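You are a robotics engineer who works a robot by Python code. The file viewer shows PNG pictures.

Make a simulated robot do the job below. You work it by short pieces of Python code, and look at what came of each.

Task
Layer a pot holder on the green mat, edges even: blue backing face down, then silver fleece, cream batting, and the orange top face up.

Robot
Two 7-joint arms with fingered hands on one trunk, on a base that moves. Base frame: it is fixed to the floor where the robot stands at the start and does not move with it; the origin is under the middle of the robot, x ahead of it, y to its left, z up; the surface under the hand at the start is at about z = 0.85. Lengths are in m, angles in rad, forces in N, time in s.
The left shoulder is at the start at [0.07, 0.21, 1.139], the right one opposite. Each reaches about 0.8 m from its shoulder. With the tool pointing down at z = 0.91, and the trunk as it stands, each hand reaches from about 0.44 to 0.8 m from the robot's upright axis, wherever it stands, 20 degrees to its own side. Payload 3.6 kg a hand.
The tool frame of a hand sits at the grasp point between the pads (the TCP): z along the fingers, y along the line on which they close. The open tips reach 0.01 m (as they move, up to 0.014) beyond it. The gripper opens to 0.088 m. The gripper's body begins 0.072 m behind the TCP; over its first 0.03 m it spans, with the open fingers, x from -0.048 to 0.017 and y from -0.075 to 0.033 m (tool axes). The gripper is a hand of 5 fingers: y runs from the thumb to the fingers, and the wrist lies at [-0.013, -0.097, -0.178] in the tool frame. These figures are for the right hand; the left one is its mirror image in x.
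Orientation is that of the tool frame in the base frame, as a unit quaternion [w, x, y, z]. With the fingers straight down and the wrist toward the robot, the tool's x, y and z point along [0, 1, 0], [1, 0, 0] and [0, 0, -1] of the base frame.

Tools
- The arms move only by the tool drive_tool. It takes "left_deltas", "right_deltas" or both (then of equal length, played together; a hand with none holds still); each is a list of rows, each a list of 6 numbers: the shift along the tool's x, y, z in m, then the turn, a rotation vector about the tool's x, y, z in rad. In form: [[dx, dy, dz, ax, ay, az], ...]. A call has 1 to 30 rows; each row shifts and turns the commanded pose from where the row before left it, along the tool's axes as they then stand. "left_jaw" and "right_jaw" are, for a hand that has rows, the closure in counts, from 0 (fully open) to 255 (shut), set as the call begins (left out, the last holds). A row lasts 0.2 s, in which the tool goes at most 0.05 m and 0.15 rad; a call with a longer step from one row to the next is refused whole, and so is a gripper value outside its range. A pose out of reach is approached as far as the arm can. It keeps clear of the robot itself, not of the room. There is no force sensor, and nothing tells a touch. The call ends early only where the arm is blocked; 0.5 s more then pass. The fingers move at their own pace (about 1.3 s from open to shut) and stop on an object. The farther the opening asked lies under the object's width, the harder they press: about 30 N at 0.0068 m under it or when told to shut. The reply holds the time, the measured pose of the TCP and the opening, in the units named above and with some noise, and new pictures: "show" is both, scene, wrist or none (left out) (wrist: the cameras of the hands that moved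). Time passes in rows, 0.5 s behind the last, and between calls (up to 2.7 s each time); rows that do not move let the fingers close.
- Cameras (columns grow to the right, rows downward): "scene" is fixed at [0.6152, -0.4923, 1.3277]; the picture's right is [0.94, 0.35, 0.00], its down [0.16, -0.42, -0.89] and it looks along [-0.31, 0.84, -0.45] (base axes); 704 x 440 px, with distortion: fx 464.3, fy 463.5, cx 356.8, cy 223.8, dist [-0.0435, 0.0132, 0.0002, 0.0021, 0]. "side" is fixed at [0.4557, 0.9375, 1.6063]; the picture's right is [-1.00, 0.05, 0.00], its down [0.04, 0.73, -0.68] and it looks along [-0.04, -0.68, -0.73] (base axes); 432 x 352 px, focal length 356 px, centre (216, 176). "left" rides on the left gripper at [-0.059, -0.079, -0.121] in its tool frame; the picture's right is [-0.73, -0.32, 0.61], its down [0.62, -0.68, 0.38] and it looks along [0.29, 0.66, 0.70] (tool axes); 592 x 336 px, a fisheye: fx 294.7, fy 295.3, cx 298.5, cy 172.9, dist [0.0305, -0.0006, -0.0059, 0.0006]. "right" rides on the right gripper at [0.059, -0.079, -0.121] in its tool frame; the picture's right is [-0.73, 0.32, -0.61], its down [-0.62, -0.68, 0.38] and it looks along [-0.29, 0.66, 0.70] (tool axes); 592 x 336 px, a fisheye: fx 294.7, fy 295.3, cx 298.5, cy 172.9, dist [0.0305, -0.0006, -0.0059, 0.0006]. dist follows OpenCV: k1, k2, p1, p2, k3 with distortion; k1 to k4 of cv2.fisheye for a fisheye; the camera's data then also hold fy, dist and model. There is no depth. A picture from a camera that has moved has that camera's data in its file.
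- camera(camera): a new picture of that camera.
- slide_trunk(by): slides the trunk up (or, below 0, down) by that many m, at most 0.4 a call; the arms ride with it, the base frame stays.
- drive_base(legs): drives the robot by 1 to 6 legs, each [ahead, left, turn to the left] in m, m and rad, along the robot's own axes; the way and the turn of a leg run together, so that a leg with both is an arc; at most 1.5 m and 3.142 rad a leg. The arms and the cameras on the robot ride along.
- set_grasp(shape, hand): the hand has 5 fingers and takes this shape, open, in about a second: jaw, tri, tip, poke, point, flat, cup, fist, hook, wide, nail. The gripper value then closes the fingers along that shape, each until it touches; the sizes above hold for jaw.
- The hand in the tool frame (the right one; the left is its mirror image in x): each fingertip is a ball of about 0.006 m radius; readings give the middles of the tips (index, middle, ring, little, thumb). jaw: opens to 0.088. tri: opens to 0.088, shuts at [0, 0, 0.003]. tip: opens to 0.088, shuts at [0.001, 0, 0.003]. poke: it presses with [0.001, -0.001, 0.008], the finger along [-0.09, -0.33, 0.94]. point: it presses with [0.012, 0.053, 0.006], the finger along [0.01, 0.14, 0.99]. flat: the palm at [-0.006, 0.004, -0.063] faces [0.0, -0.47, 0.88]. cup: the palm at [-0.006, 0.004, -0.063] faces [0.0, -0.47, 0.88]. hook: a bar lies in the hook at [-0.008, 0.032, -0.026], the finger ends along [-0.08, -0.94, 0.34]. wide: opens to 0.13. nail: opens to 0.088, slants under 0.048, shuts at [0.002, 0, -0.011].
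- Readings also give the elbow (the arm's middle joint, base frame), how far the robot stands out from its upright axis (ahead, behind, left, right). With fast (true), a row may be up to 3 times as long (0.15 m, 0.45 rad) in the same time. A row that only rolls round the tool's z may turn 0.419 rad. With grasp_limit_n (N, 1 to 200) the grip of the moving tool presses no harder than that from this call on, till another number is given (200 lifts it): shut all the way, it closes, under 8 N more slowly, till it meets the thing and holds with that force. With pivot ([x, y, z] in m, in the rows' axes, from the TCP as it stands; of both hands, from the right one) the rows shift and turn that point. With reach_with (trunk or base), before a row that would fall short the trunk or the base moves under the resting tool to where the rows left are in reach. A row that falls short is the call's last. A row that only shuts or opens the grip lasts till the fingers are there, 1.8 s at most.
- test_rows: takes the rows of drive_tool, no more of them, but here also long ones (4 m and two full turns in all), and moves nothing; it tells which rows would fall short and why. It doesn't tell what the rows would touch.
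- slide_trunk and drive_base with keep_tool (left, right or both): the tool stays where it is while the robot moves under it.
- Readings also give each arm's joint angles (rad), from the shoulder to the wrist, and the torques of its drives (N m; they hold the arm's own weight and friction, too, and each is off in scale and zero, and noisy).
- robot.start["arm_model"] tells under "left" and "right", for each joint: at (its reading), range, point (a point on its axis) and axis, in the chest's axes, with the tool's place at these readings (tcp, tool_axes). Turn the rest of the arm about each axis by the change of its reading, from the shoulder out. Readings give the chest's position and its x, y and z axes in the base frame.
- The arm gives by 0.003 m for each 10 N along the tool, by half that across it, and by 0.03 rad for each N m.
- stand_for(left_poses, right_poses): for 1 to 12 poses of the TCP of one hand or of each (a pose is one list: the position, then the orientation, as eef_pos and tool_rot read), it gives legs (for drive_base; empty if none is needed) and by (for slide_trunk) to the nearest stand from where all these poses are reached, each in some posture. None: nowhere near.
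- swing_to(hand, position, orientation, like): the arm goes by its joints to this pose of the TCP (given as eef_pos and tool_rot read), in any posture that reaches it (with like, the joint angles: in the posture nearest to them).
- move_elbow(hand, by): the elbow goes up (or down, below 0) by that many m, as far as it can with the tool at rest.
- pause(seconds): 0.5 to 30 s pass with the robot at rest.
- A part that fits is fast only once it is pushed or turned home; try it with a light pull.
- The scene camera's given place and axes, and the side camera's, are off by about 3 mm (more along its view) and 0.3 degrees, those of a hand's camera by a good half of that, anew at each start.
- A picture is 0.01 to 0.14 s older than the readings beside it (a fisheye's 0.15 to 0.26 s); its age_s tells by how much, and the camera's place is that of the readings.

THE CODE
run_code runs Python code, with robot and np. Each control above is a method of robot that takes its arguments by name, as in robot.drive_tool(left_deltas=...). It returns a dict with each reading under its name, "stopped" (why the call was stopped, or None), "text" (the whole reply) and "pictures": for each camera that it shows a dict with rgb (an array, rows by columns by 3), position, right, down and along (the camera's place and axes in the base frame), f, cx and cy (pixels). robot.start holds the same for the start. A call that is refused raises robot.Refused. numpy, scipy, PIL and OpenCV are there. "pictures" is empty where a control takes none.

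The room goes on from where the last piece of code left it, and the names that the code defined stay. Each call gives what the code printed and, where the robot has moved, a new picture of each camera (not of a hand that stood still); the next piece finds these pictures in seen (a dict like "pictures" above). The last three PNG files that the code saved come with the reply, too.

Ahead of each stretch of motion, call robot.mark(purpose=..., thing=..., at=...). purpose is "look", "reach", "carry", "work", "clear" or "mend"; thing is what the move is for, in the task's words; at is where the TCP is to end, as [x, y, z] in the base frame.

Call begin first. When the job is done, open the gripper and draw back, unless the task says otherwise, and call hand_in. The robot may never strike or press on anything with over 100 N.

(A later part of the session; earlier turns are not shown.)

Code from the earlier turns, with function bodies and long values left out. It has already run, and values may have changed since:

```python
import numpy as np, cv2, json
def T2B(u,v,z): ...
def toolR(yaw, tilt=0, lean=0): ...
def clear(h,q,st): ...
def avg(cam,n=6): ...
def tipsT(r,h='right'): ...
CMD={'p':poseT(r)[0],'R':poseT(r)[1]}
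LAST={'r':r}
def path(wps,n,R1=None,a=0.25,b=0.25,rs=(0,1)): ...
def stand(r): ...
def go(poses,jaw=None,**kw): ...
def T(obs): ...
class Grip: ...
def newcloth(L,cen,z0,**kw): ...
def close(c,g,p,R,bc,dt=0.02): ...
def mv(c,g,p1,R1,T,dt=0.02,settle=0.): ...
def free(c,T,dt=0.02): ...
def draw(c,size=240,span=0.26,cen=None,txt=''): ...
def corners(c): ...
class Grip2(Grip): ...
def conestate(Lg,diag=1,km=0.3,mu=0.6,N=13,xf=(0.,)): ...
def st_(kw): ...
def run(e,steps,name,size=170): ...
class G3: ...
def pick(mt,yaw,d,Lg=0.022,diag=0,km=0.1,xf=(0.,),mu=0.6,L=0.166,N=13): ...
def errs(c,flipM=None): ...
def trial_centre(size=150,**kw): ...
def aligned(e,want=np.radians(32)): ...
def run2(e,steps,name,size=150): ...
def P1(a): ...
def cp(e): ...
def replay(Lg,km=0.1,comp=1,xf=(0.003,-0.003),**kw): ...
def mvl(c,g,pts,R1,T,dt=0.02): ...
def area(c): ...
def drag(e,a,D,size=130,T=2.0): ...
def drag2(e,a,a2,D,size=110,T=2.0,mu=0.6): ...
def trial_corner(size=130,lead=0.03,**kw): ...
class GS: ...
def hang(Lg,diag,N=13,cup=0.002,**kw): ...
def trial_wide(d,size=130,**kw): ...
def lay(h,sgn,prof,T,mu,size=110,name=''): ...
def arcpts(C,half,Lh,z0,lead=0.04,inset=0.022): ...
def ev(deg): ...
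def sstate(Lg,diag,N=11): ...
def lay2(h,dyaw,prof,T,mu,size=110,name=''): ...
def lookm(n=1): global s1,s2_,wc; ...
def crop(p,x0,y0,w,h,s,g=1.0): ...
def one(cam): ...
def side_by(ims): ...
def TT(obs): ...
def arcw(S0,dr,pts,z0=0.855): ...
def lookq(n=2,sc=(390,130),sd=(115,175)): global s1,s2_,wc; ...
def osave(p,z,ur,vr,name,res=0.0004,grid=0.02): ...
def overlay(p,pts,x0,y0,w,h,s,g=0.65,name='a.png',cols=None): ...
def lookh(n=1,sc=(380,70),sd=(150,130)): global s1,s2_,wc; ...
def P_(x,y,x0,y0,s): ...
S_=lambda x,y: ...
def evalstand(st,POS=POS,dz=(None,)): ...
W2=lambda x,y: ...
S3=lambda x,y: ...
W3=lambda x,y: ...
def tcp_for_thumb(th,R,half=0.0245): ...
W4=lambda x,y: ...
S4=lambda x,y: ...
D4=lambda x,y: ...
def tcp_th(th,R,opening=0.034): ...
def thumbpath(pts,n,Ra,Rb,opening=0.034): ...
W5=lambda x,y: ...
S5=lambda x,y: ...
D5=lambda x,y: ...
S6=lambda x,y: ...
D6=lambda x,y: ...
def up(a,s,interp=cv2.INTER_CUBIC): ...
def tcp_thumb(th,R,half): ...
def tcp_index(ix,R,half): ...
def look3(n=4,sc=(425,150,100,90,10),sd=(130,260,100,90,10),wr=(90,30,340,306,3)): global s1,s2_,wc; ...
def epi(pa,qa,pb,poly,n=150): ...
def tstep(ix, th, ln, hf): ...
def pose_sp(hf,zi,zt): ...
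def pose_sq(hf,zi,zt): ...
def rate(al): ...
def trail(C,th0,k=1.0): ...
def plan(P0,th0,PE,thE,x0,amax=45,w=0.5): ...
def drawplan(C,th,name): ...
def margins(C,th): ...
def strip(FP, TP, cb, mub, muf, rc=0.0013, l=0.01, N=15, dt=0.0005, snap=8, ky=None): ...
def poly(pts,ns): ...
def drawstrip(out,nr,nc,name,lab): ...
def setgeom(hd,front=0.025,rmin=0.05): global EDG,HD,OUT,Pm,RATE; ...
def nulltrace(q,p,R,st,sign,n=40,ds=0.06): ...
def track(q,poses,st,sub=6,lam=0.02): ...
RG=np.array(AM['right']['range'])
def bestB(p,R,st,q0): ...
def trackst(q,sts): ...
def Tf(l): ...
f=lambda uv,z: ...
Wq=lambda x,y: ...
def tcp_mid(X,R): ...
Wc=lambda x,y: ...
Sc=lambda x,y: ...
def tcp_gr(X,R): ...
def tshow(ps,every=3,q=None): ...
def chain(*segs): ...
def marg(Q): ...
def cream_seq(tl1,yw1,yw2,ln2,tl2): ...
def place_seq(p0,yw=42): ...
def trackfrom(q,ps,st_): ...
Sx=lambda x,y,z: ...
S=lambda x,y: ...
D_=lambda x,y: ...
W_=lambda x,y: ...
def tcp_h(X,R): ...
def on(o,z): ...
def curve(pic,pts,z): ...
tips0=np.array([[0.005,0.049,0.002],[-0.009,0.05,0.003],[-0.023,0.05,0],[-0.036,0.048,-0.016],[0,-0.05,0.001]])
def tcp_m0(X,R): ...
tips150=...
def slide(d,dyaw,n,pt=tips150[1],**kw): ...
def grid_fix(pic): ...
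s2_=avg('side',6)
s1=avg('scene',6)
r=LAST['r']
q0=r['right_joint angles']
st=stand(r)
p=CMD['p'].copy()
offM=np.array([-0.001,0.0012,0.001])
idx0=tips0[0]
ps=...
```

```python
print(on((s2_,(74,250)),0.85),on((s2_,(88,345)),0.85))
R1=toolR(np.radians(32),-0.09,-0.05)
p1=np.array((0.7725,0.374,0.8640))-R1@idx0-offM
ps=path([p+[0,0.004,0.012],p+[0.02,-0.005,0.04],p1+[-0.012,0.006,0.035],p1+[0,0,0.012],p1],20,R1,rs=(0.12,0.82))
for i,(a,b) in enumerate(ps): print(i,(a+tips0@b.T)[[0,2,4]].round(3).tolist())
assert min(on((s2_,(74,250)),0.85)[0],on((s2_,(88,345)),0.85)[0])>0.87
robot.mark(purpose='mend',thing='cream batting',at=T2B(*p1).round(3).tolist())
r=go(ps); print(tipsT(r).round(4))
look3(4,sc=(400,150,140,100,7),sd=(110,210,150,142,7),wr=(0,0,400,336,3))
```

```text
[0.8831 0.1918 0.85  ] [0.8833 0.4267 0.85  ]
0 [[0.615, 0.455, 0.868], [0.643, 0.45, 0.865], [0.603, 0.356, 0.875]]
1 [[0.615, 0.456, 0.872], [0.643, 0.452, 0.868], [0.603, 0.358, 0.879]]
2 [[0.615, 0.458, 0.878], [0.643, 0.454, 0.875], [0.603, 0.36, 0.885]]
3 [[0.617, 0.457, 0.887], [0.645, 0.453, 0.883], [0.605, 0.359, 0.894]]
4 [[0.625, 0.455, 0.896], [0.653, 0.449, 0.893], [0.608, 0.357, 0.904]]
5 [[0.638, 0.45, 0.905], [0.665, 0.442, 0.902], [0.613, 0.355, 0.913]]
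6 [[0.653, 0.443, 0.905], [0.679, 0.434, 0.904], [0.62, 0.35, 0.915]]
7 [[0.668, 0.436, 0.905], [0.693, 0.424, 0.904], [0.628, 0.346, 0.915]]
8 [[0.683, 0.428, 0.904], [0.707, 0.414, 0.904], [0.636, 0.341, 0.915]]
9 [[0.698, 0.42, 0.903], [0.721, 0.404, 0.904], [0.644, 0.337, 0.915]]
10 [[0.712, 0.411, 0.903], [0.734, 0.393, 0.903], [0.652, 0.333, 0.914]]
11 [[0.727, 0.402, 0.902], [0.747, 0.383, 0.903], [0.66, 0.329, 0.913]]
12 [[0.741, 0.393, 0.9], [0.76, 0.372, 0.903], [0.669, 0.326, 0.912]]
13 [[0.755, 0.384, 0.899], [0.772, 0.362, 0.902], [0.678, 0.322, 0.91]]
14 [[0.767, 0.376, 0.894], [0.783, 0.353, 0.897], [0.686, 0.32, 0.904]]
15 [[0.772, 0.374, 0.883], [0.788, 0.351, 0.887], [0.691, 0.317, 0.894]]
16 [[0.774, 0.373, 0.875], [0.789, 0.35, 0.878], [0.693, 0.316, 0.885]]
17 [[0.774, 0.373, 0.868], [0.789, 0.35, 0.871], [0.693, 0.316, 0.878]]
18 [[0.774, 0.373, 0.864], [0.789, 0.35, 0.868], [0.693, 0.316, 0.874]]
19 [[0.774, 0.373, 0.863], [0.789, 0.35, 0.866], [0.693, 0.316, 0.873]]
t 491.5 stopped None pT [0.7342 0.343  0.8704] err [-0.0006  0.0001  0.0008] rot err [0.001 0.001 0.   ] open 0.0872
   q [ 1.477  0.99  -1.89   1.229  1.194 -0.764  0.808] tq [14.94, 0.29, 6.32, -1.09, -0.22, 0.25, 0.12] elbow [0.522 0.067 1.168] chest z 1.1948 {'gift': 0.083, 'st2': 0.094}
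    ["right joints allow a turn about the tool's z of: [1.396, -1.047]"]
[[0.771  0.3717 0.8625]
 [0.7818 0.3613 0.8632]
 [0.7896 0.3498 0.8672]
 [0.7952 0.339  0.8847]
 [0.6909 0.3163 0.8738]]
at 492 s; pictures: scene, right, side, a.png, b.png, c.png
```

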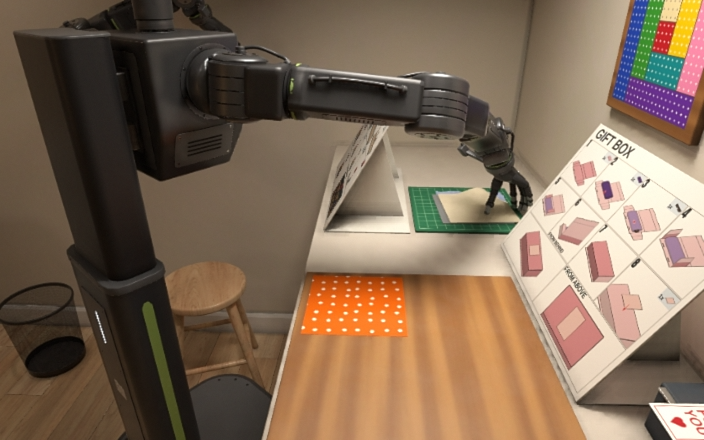

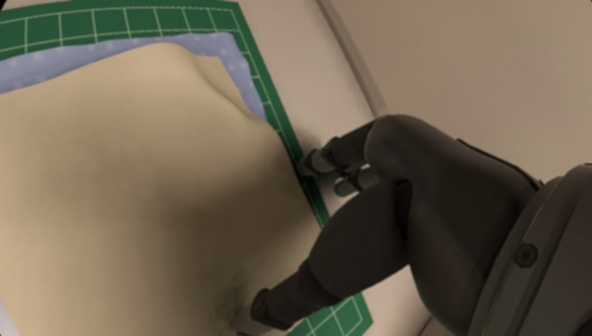

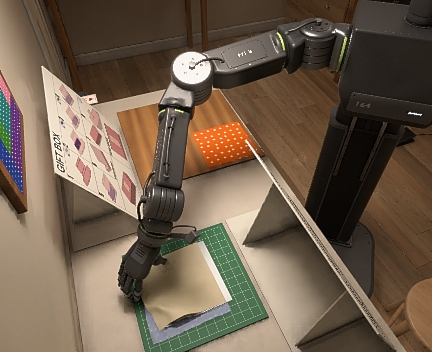

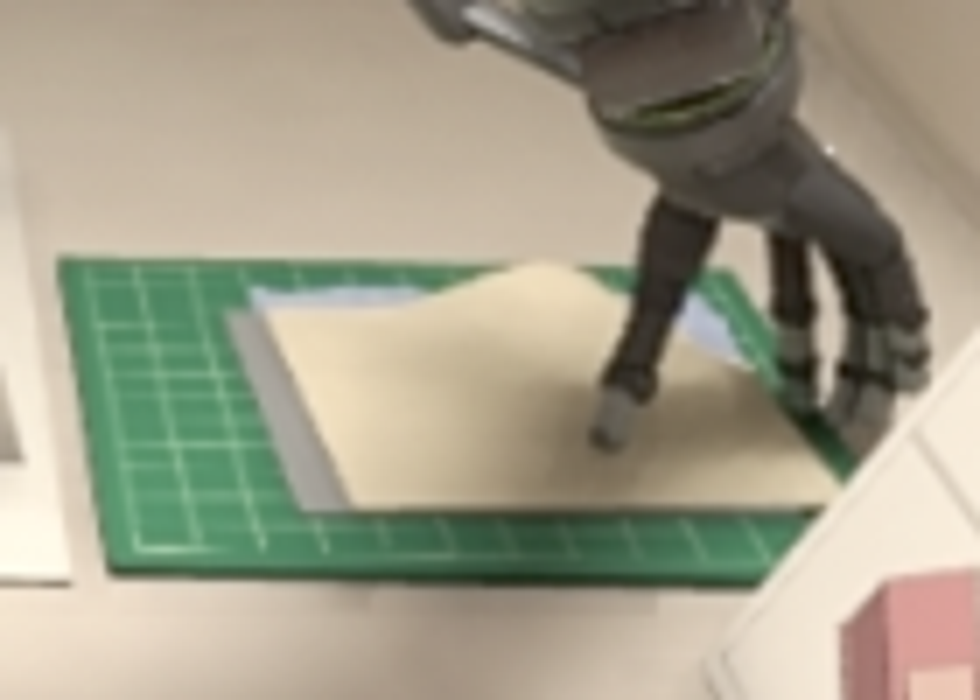

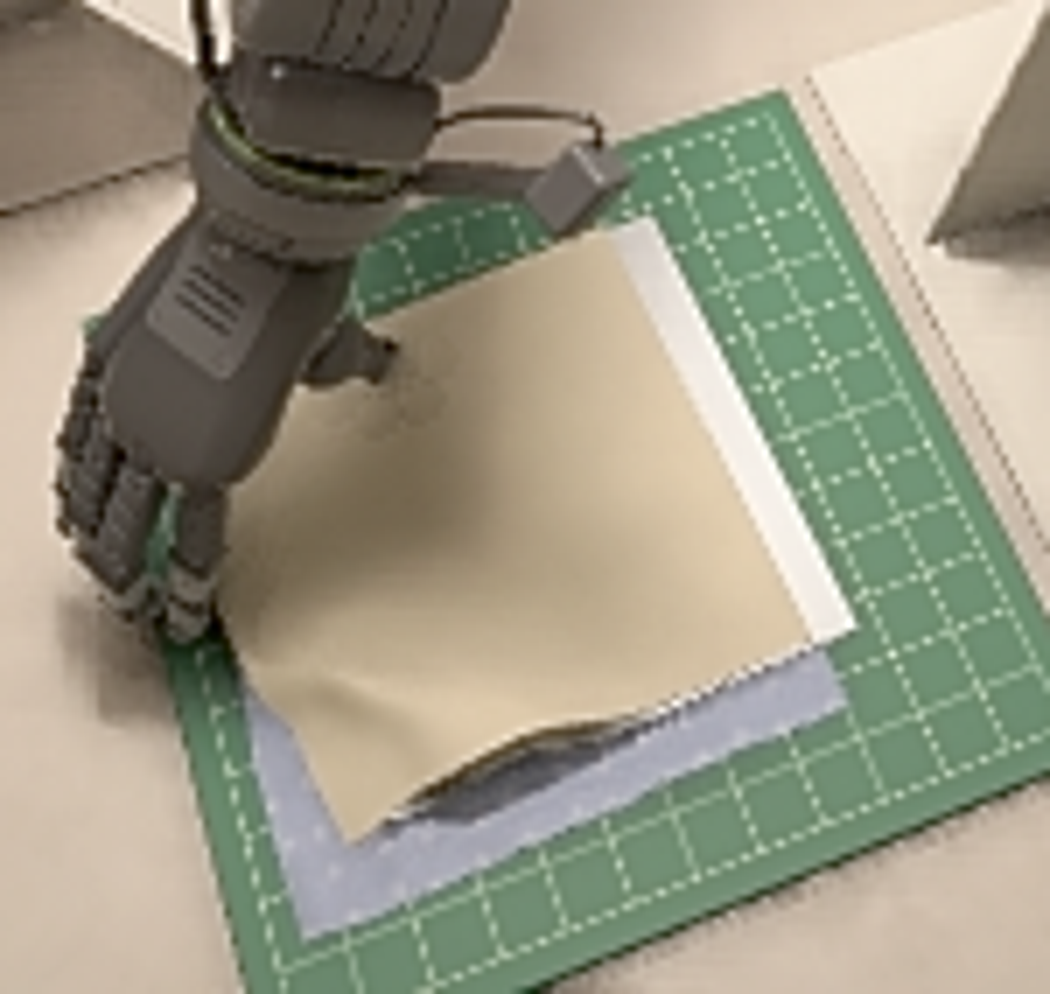

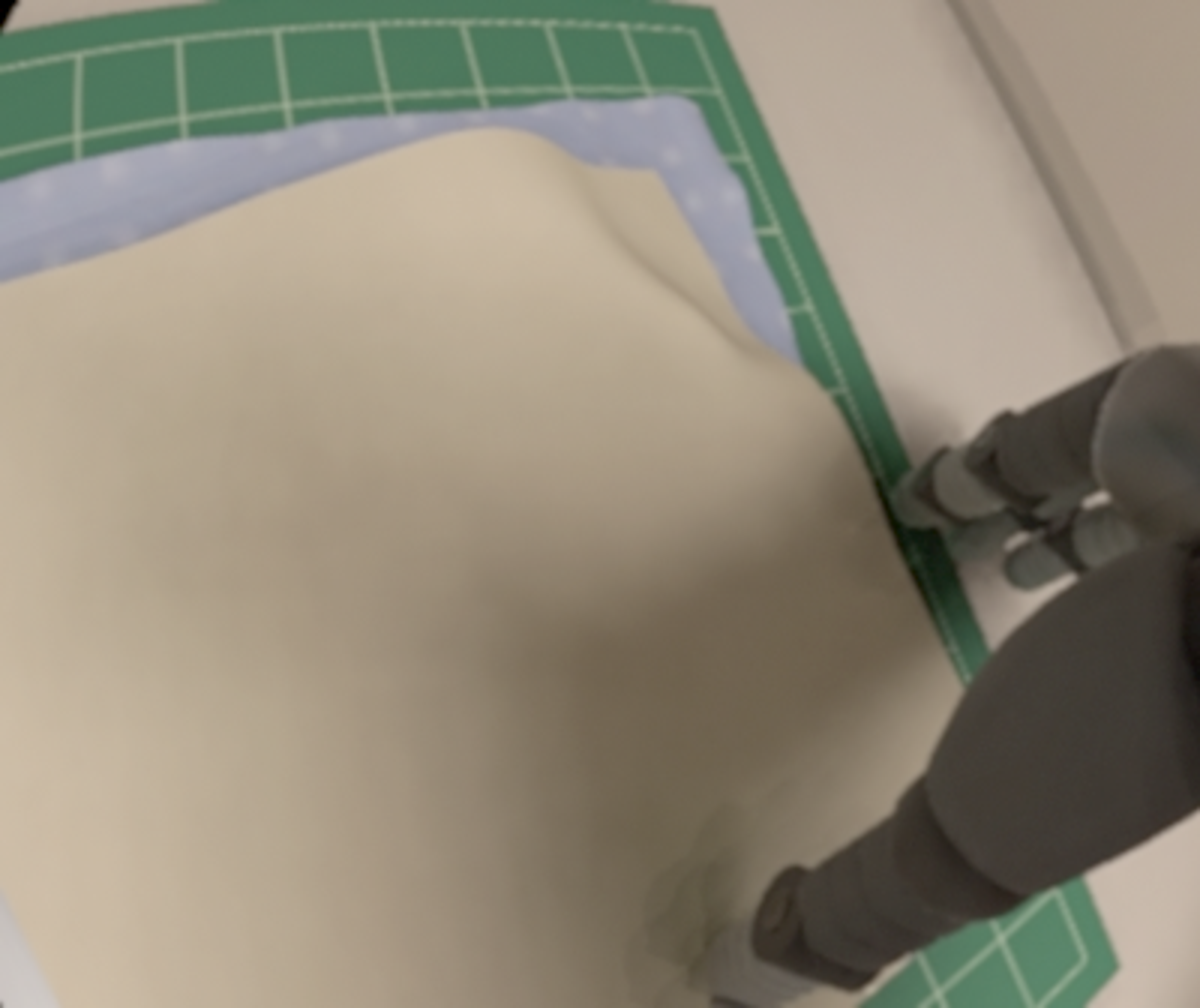

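```python
for xy in [(800,365),(830,400),(860,455),(890,520),(930,605),(965,680)]:
    print([on(W_(*xy),z).tolist() for z in (0.858,0.862,0.866)])
print('mat line check (true u 0.771):',on(W_(845,392),0.854),on(W_(1085,958),0.854), 'side',on(D_(118,335),0.854),on(D_(277,970),0.854))
```

```text
[[0.7593, 0.4057, 0.858], [0.7559, 0.4043, 0.862], [0.7525, 0.403, 0.866]]
[[0.7632, 0.3968, 0.858], [0.7597, 0.3958, 0.862], [0.7562, 0.3947, 0.866]]
[[0.765, 0.3838, 0.858], [0.7614, 0.3832, 0.862], [0.7578, 0.3825, 0.866]]
[[0.7657, 0.3689, 0.858], [0.7621, 0.3687, 0.862], [0.7584, 0.3685, 0.866]]
[[0.7667, 0.3494, 0.858], [0.7631, 0.3498, 0.862], [0.7594, 0.3501, 0.866]]
[[0.7675, 0.3319, 0.858], [0.7639, 0.3328, 0.862], [0.7602, 0.3336, 0.866]]
mat line check (true u 0.771): [0.7717 0.3989 0.854 ] [0.7719 0.2583 0.854 ] side [0.7693 0.2615 0.854 ] [0.7706 0.4795 0.854 ]
at 492 s; pictures: none, as the robot has not moved
```

```python
p=CMD['p'].copy()
ps=path([p+[-0.003,0.0005,0.0018],p+[-0.0165,0.0005,0.0019]],7,None)
robot.mark(purpose='mend',thing='cream batting',at=T2B(*ps[-1][0]).round(3).tolist())
r=go(ps); print(tipsT(r).round(4))
look3(4,sc=(400,150,140,100,7),sd=(110,210,150,142,7),wr=(0,0,400,336,3))
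```

```text
t 493.3 stopped None pT [0.7181 0.3462 0.8733] err [-0.0003  0.0028  0.0018] rot err [-0.001  0.001  0.002] open 0.0872
   q [ 1.485  1.014 -1.892  1.318  1.129 -0.794  0.89 ] tq [15.55, 0.64, 6.65, -0.7, -0.23, 0.12, 0.13] elbow [0.522 0.06  1.173] chest z 1.1948 {'gift': 0.09, 'st2': 0.087}
    ["right joints allow a turn about the tool's z of: [1.396, -1.222]"]
[[0.755  0.3748 0.8655]
 [0.7657 0.3645 0.8662]
 [0.7735 0.3529 0.8702]
 [0.7791 0.3421 0.8876]
 [0.6747 0.3196 0.8766]]
at 493 s; pictures: scene, right, side, a.png, b.png, c.png
```

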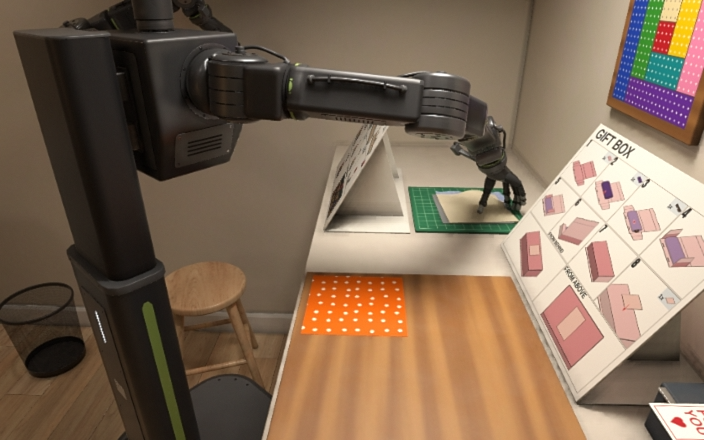

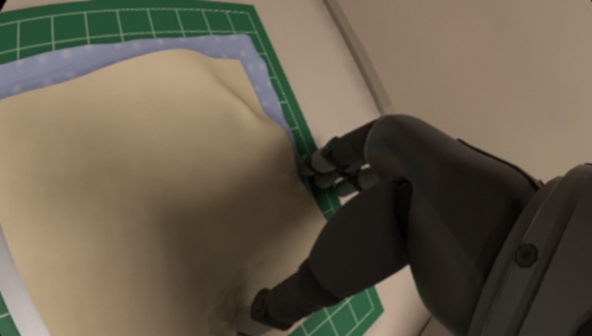

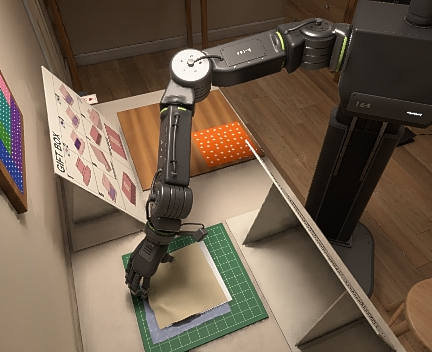

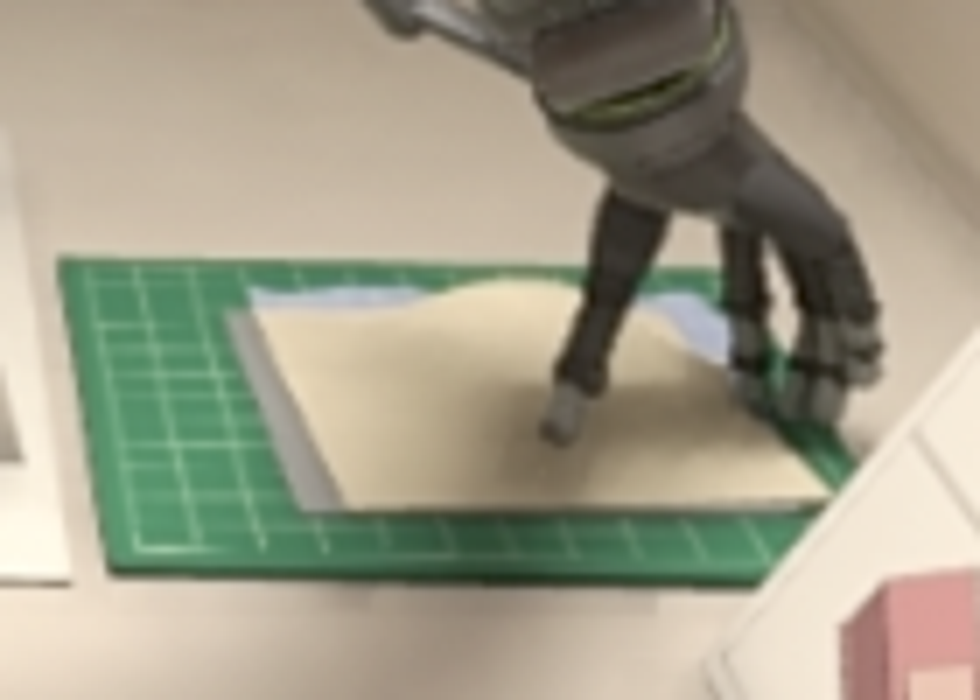

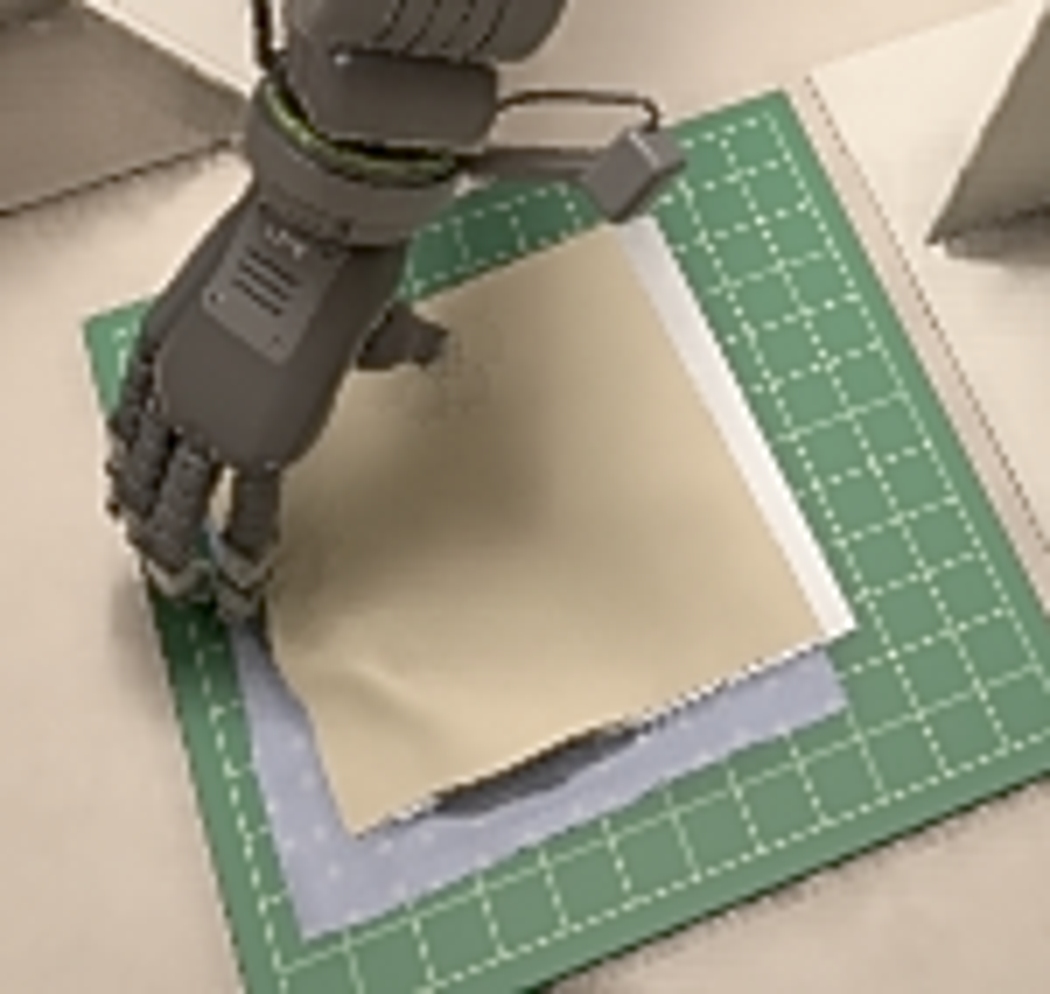

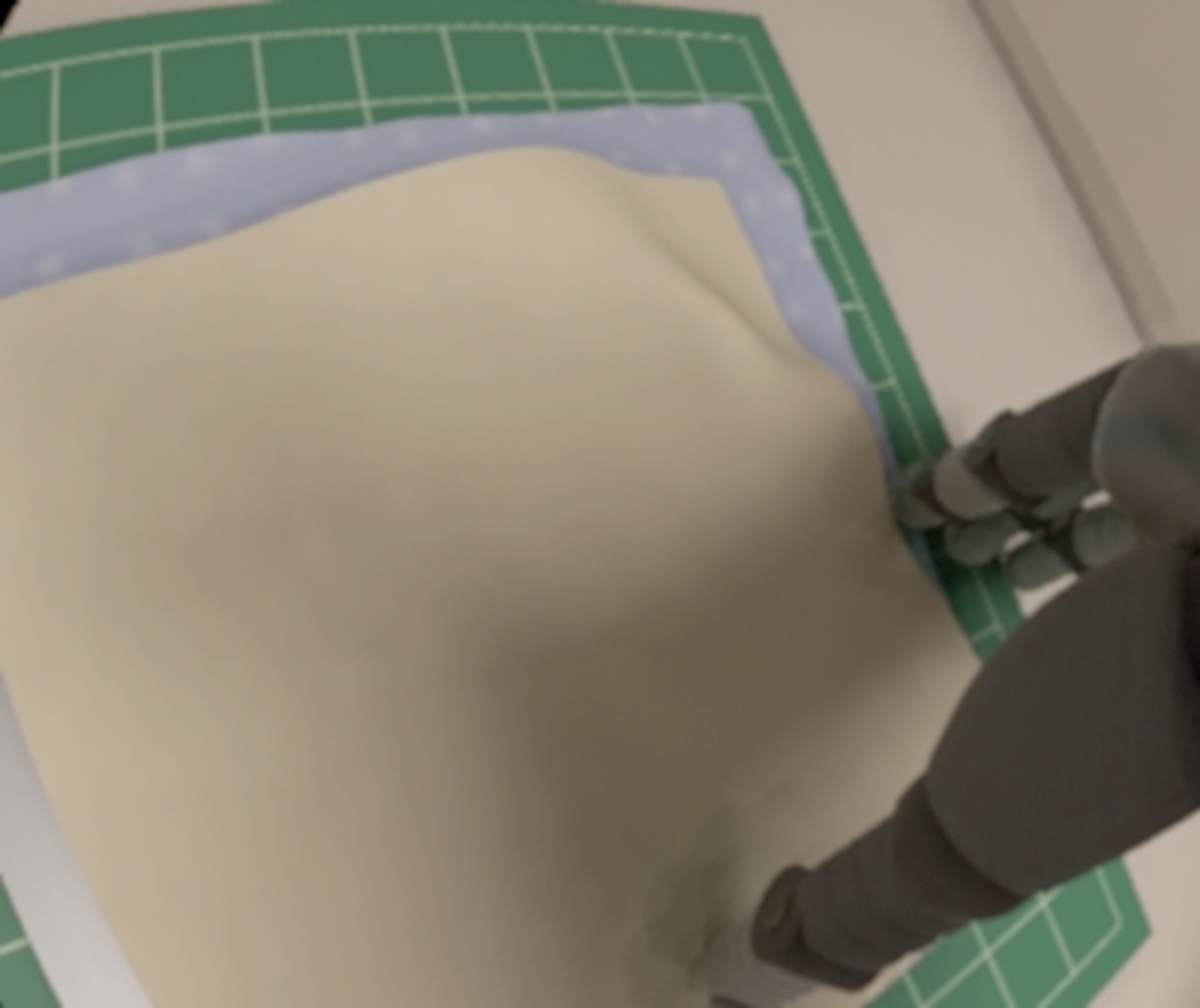

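```python
print('cream A',on(D_(824,634),0.860),on(S(252,309),0.860),'D',on(S(346,505),0.861),on(D_(613,226),0.861),'C',on(S(833,497),0.860),'B',on(D_(355,838),0.859))
print('silver A',on(D_(857,627),0.857),on(S(227,312),0.857),'D',on(S(298,510),0.857))
for xy in [(800,345),(860,405),(885,460),(893,520),(930,590),(980,660)]:
    print([on(W_(*xy),z).tolist() for z in (0.858,0.862,0.866)])
wc=avg('right',6); crop(wc,255,100,110,130,8,0.5).save('a.png'); s1=avg('scene',6); crop(s1,480,185,50,45,20,0.7).save('b.png')
```

```text
cream A [0.5889 0.4491 0.86  ] [0.5926 0.4516 0.86  ] D [0.6033 0.286  0.861 ] [0.6    0.2877 0.861 ] C [0.7643 0.2993 0.86  ] B [0.74   0.4543 0.859 ]
silver A [0.5779 0.4497 0.857 ] [0.5841 0.4555 0.857 ] D [0.5886 0.29   0.857 ]
[[0.7469, 0.413, 0.858], [0.7434, 0.4115, 0.862], [0.7399, 0.4101, 0.866]]
[[0.7562, 0.3971, 0.858], [0.7524, 0.3961, 0.862], [0.7486, 0.3951, 0.866]]
[[0.7566, 0.3839, 0.858], [0.7528, 0.3833, 0.862], [0.7491, 0.3827, 0.866]]
[[0.7519, 0.3712, 0.858], [0.7483, 0.371, 0.862], [0.7447, 0.3708, 0.866]]
[[0.7539, 0.3546, 0.858], [0.7502, 0.3548, 0.862], [0.7465, 0.3551, 0.866]]
[[0.7594, 0.3361, 0.858], [0.7556, 0.3369, 0.862], [0.7517, 0.3377, 0.866]]
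at 493 s; pictures: a.png, b.png
```

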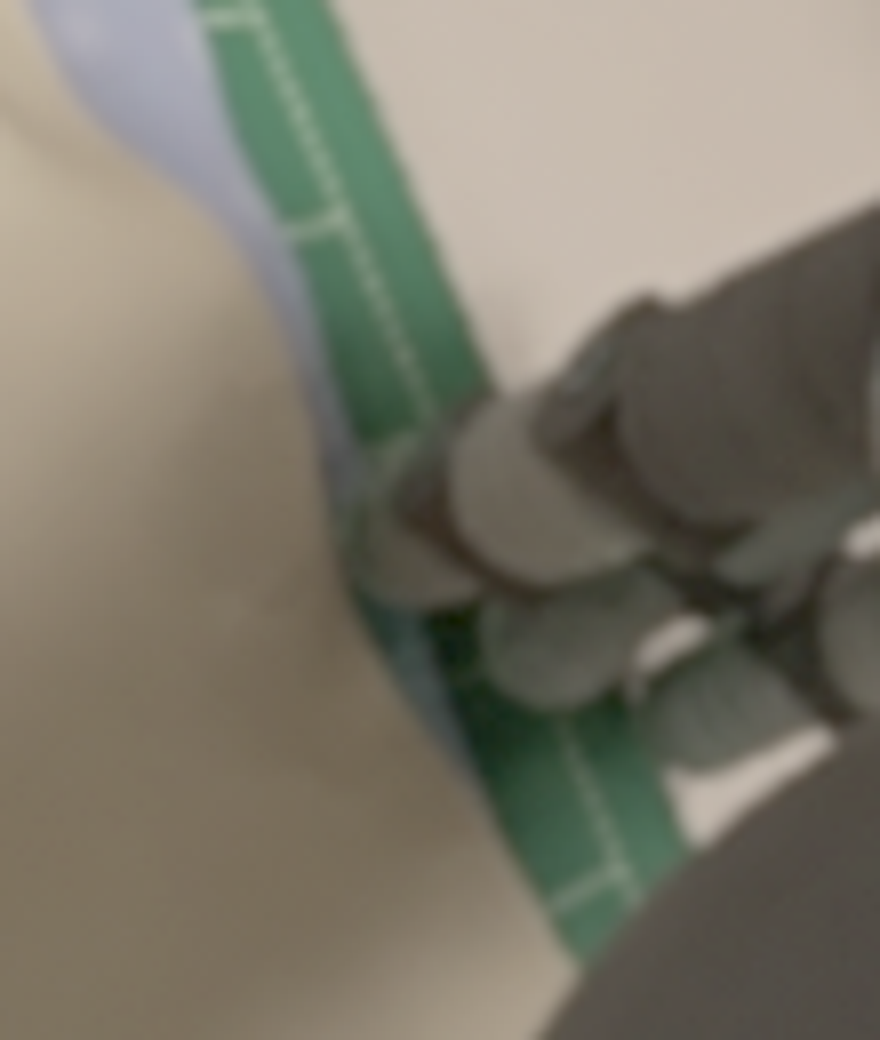

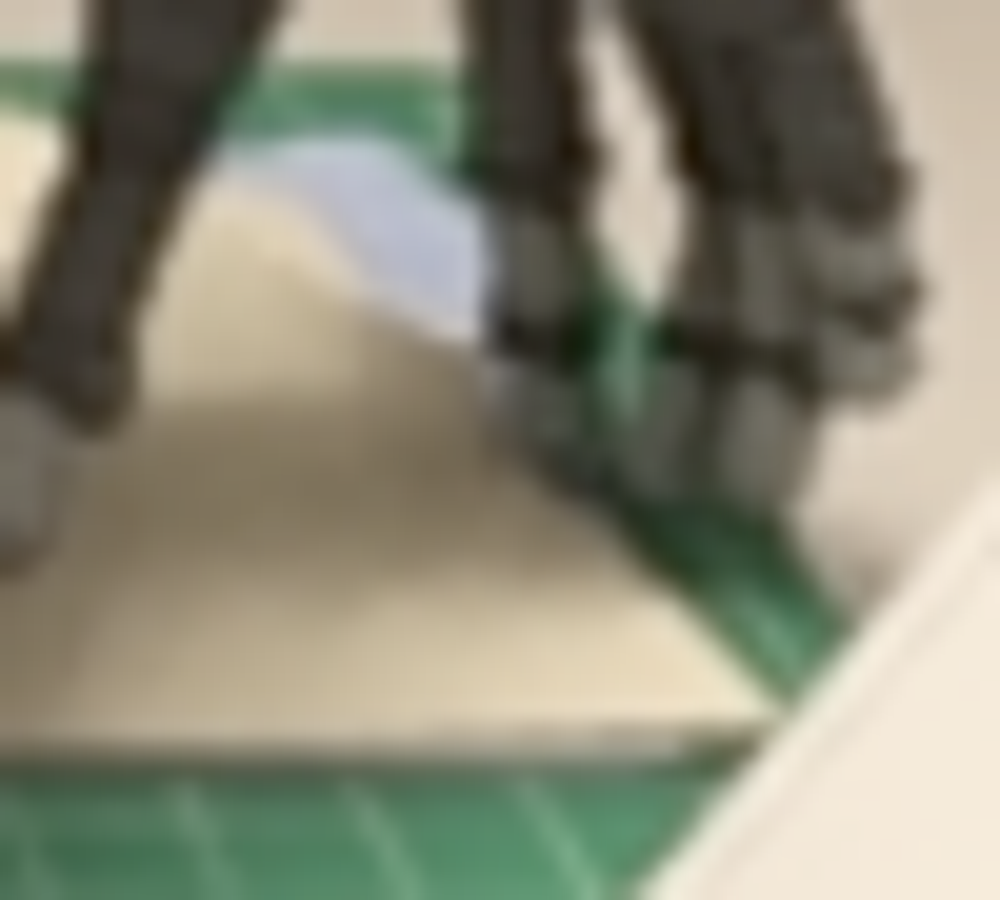

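```python
p=CMD['p'].copy()
ps=chain(([p+[0.004,-0.001,-0.0003],p+[0.0075,-0.005,-0.0023]],4,None,{}),([p+[-0.006,-0.007,-0.0023]],6,None,{}))
robot.mark(purpose='mend',thing='cream batting',at=T2B(*ps[-1][0]).round(3).tolist())
r=go(ps); print(tipsT(r).round(4))
look3(4,sc=(400,150,140,100,7),sd=(110,210,150,142,7),wr=(0,0,400,336,3))
```

```text
t 495.5 stopped None pT [0.713  0.3385 0.8706] err [0.0006 0.0021 0.0014] rot err [0.001 0.001 0.   ] open 0.0872
   q [ 1.478  1.044 -1.888  1.361  1.1   -0.798  0.915] tq [13.72, 1.04, 6.33, -0.45, -0.19, 0.17, 0.1] elbow [0.517 0.051 1.166] chest z 1.1948 {'gift': 0.084, 'st2': 0.088}
    ["right joints allow a turn about the tool's z of: [1.396, -1.222]"]
[[0.7497 0.3671 0.8627]
 [0.7605 0.3555 0.8639]
 [0.7683 0.3453 0.8674]
 [0.7739 0.3345 0.8849]
 [0.6696 0.3118 0.874 ]]
at 496 s; pictures: scene, right, side, a.png, b.png, c.png
```

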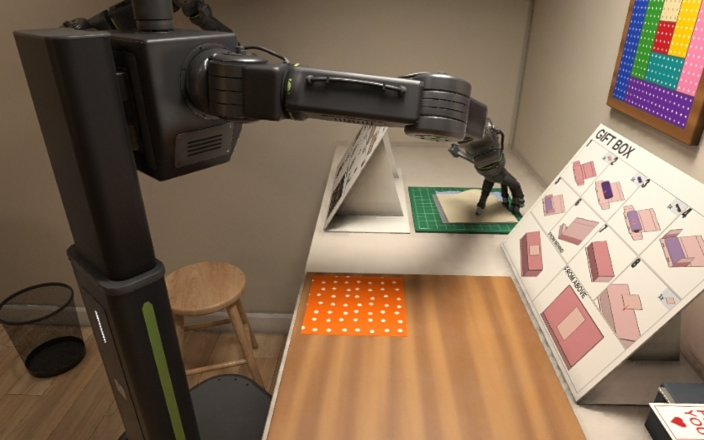

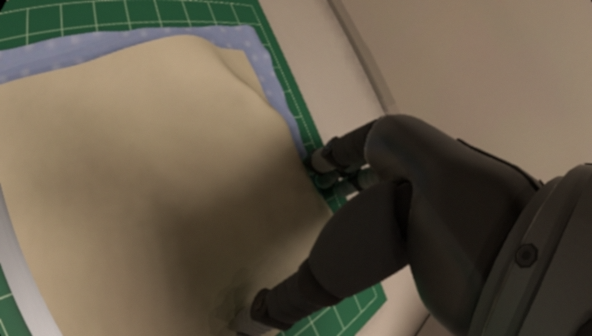

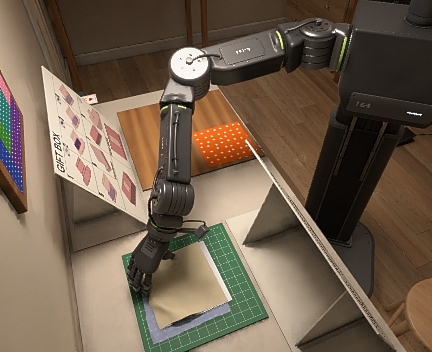

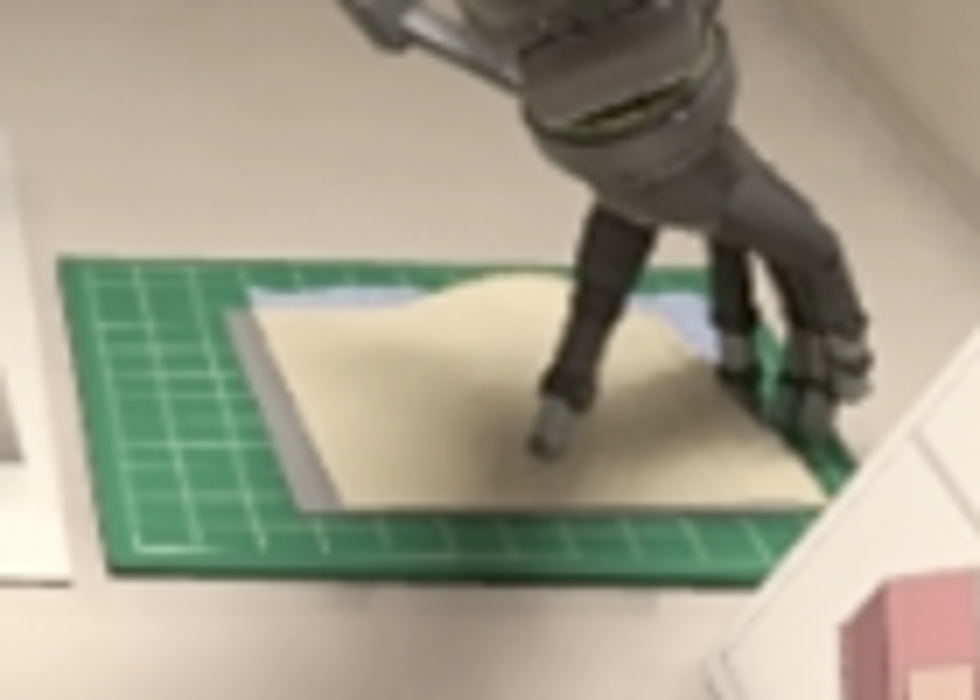

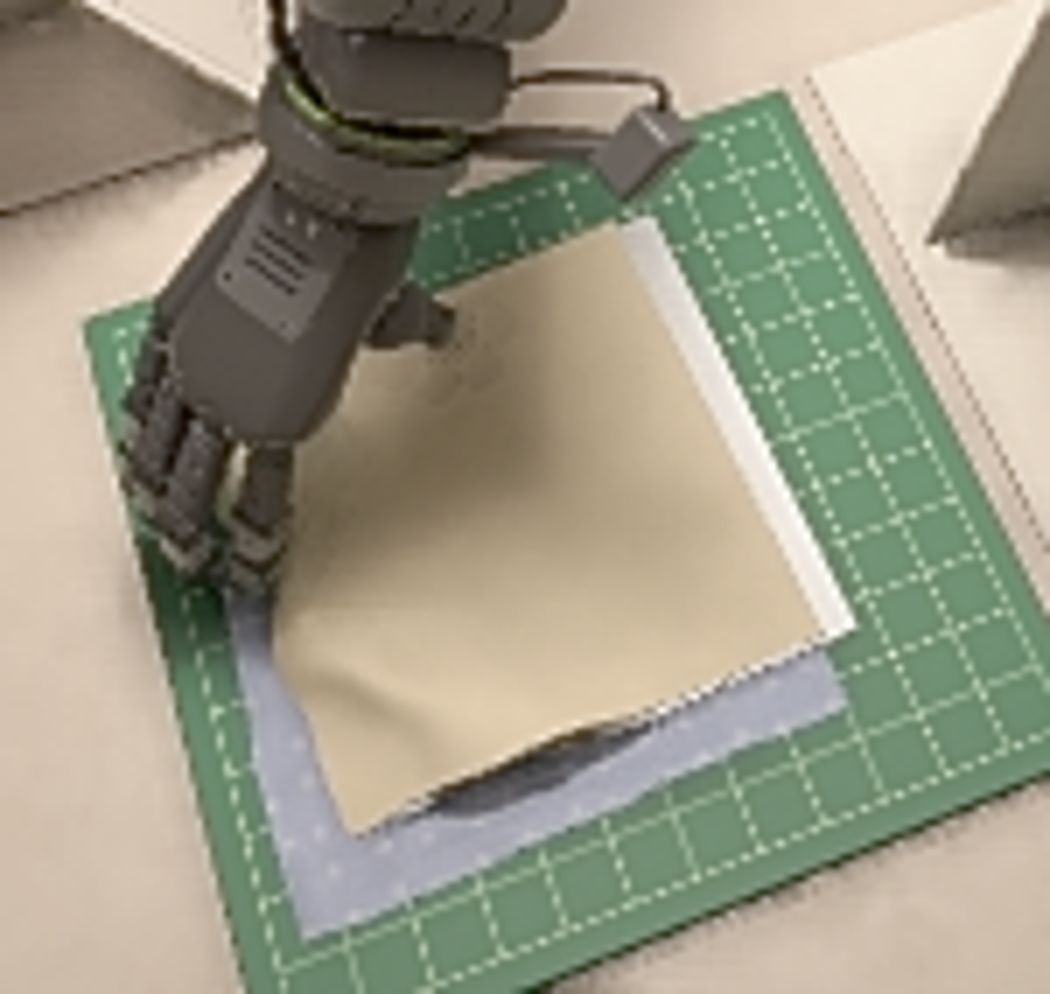

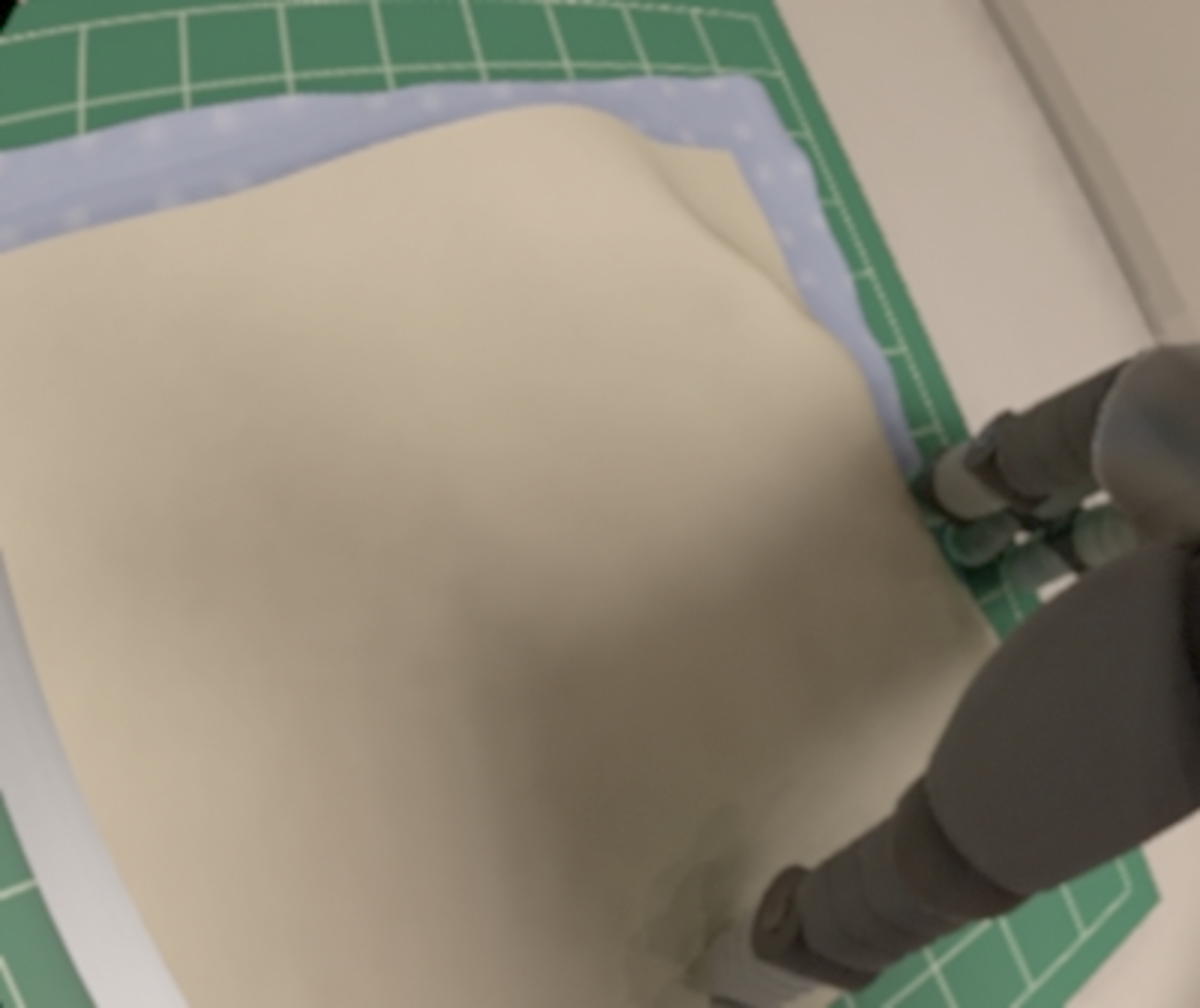

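```python
r=LAST['r']; q0=r['right_joint angles']; st=stand(r); p=CMD['p'].copy()
offM=np.array([-0.0007,0.0012,0.0013])
for yaw in (72,80,88):
  for tilt,lean in ((-0.12,0.11),(-0.2,0.11)):
        R1=toolR(np.radians(yaw),tilt,lean)
        p1=np.array((0.668,0.2965,0.868))-R1@tips150[1]-offM
        ps=path([p+[0.008,0.001,0.003],p+[0.006,0,0.03],p1+[0.01,0.01,0.03],p1],18,R1,rs=(0.2,0.85))
        Q=track(q0,ps,st); c=[clear('right',q,st) for q in Q[2::2]]+[clear('right',Q[-1],st)]
        print(yaw,tilt,lean,Q[-1].round(2),'g%.3f s%.3f'%(min(x['gift'] for x in c),min(x['st2'] for x in c)),'marg',np.minimum(Q-RG[:,0],RG[:,1]-Q).min().round(2),(p1+offM+tips150@R1.T).round(4).tolist())
```

```text
72 -0.12 0.11 [ 1.42  1.31 -1.81  1.49  1.85 -0.69 -0.32] g0.049 s0.091 marg 0.58 [[0.6552, 0.3012, 0.8682], [0.668, 0.2965, 0.868], [0.681, 0.2933, 0.8686], [0.6955, 0.2901, 0.8775], [0.6438, 0.2532, 0.8744]]
72 -0.2 0.11 [ 1.44  1.27 -1.81  1.45  1.81 -0.79 -0.27] g0.052 s0.091 marg 0.57 [[0.6552, 0.3012, 0.8682], [0.668, 0.2965, 0.868], [0.681, 0.2933, 0.8685], [0.6958, 0.2909, 0.8773], [0.644, 0.2538, 0.8783]]
80 -0.12 0.11 [ 1.38  1.28 -1.76  1.41  1.97 -0.76 -0.56] g0.044 s0.091 marg 0.58 [[0.6547, 0.2994, 0.8682], [0.668, 0.2965, 0.868], [0.6813, 0.2951, 0.8686], [0.6961, 0.294, 0.8775], [0.6501, 0.2502, 0.8744]]
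80 -0.2 0.11 [ 1.41  1.24 -1.77  1.39  1.91 -0.85 -0.49] g0.049 s0.091 marg 0.52 [[0.6547, 0.2994, 0.8682], [0.668, 0.2965, 0.868], [0.6813, 0.2952, 0.8685], [0.6963, 0.2948, 0.8773], [0.6502, 0.2509, 0.8783]]
88 -0.12 0.11 [ 1.36  1.25 -1.72  1.33  2.06 -0.85 -0.78] g0.041 s0.091 marg 0.52 [[0.6544, 0.2975, 0.8682], [0.668, 0.2965, 0.868], [0.6814, 0.297, 0.8686], [0.6962, 0.298, 0.8775], [0.6567, 0.2482, 0.8744]]
88 -0.2 0.11 [ 1.39  1.21 -1.74  1.31  1.99 -0.92 -0.69] g0.047 s0.091 marg 0.45 [[0.6544, 0.2975, 0.8682], [0.668, 0.2965, 0.868], [0.6814, 0.2971, 0.8685], [0.6962, 0.2987, 0.8773], [0.6567, 0.2489, 0.8783]]
at 496 s; pictures: none, as the robot has not moved
```

```python
R1=toolR(np.radians(85),-0.14,0.115)
p1=np.array((0.668,0.2965,0.8675))-R1@tips150[1]-offM
ps=path([p+[0.011,0.001,0.002],p+[0.012,0,0.026],p1+[0.012,0.012,0.028],p1],19,R1,a=0.2,b=0.3,rs=(0.22,0.85))
for i,(a,b) in enumerate(ps): print(i,(a+tips0@b.T)[[0,2,4]].round(3).tolist())
robot.mark(purpose='mend',thing='cream batting',at=T2B(*p1).round(3).tolist())
r=go(ps[:6]); r=go(ps[6:],jaw=150); print(tipsT(r).round(4))
look3(4,sc=(400,150,140,100,7),sd=(110,210,150,142,7),wr=(0,0,400,336,3))
```

```text
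0 [[0.752, 0.366, 0.863], [0.768, 0.343, 0.866], [0.671, 0.31, 0.873]]
1 [[0.756, 0.367, 0.863], [0.772, 0.344, 0.866], [0.675, 0.31, 0.873]]
2 [[0.762, 0.367, 0.865], [0.778, 0.344, 0.869], [0.681, 0.311, 0.875]]
3 [[0.763, 0.367, 0.875], [0.779, 0.344, 0.878], [0.682, 0.311, 0.885]]
4 [[0.763, 0.367, 0.885], [0.779, 0.344, 0.888], [0.682, 0.31, 0.895]]
5 [[0.756, 0.366, 0.89], [0.774, 0.344, 0.893], [0.681, 0.302, 0.902]]
6 [[0.745, 0.362, 0.891], [0.765, 0.343, 0.893], [0.677, 0.291, 0.903]]
7 [[0.733, 0.358, 0.892], [0.755, 0.341, 0.893], [0.673, 0.28, 0.905]]
8 [[0.722, 0.354, 0.892], [0.745, 0.339, 0.893], [0.67, 0.27, 0.906]]
9 [[0.709, 0.349, 0.892], [0.735, 0.337, 0.893], [0.667, 0.261, 0.906]]
10 [[0.697, 0.344, 0.892], [0.723, 0.334, 0.893], [0.664, 0.252, 0.907]]
11 [[0.685, 0.338, 0.893], [0.712, 0.331, 0.892], [0.661, 0.243, 0.907]]
12 [[0.673, 0.332, 0.892], [0.7, 0.327, 0.892], [0.659, 0.235, 0.907]]
13 [[0.663, 0.327, 0.886], [0.691, 0.325, 0.884], [0.659, 0.229, 0.9]]
14 [[0.66, 0.325, 0.878], [0.688, 0.323, 0.877], [0.657, 0.227, 0.893]]
15 [[0.659, 0.323, 0.873], [0.687, 0.321, 0.871], [0.655, 0.225, 0.887]]
16 [[0.658, 0.322, 0.868], [0.686, 0.32, 0.867], [0.654, 0.224, 0.883]]
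17 [[0.657, 0.321, 0.866], [0.685, 0.32, 0.865], [0.654, 0.223, 0.88]]
18 [[0.657, 0.321, 0.865], [0.685, 0.32, 0.864], [0.653, 0.223, 0.879]]
t 497.3 stopped None pT [0.7201 0.3338 0.9008] err [-0.0003  0.0018  0.0034] rot err [-0.006  0.002  0.   ] open 0.0872
   q [ 1.541  1.084 -1.888  1.356  1.243 -0.784  0.691] tq [14.96, -0.25, 6.58, -0.87, -0.21, 0.18, 0.12] elbow [0.52  0.039 1.181] chest z 1.1952 {'gift': 0.08, 'st2': 0.1}
    ["right joints allow a turn about the tool's z of: [1.571, -1.222]"]
t 500.5 stopped None pT [0.6564 0.2736 0.8738] err [-0.0014  0.001   0.0005] rot err [-0.006 -0.006 -0.   ] open 0.0361
   q [ 1.339  1.257 -1.703  1.365  1.998 -0.833 -0.675] tq [12.34, 2.71, 6.72, -0.39, 0.17, 0.2, 0.11] elbow [ 0.507 -0.014  1.163] chest z 1.1952 {'gift': 0.044, 'st2': 0.141}
    ["right joints allow a turn about the tool's z of: [2.269, -0.698]"]
[[0.6528 0.2974 0.8685]
 [0.6672 0.2959 0.8669]
 [0.6806 0.2944 0.8676]
 [0.6954 0.2976 0.876 ]
 [0.654  0.249  0.874 ]]
at 500 s; pictures: scene, right, side, a.png, b.png, c.png
```

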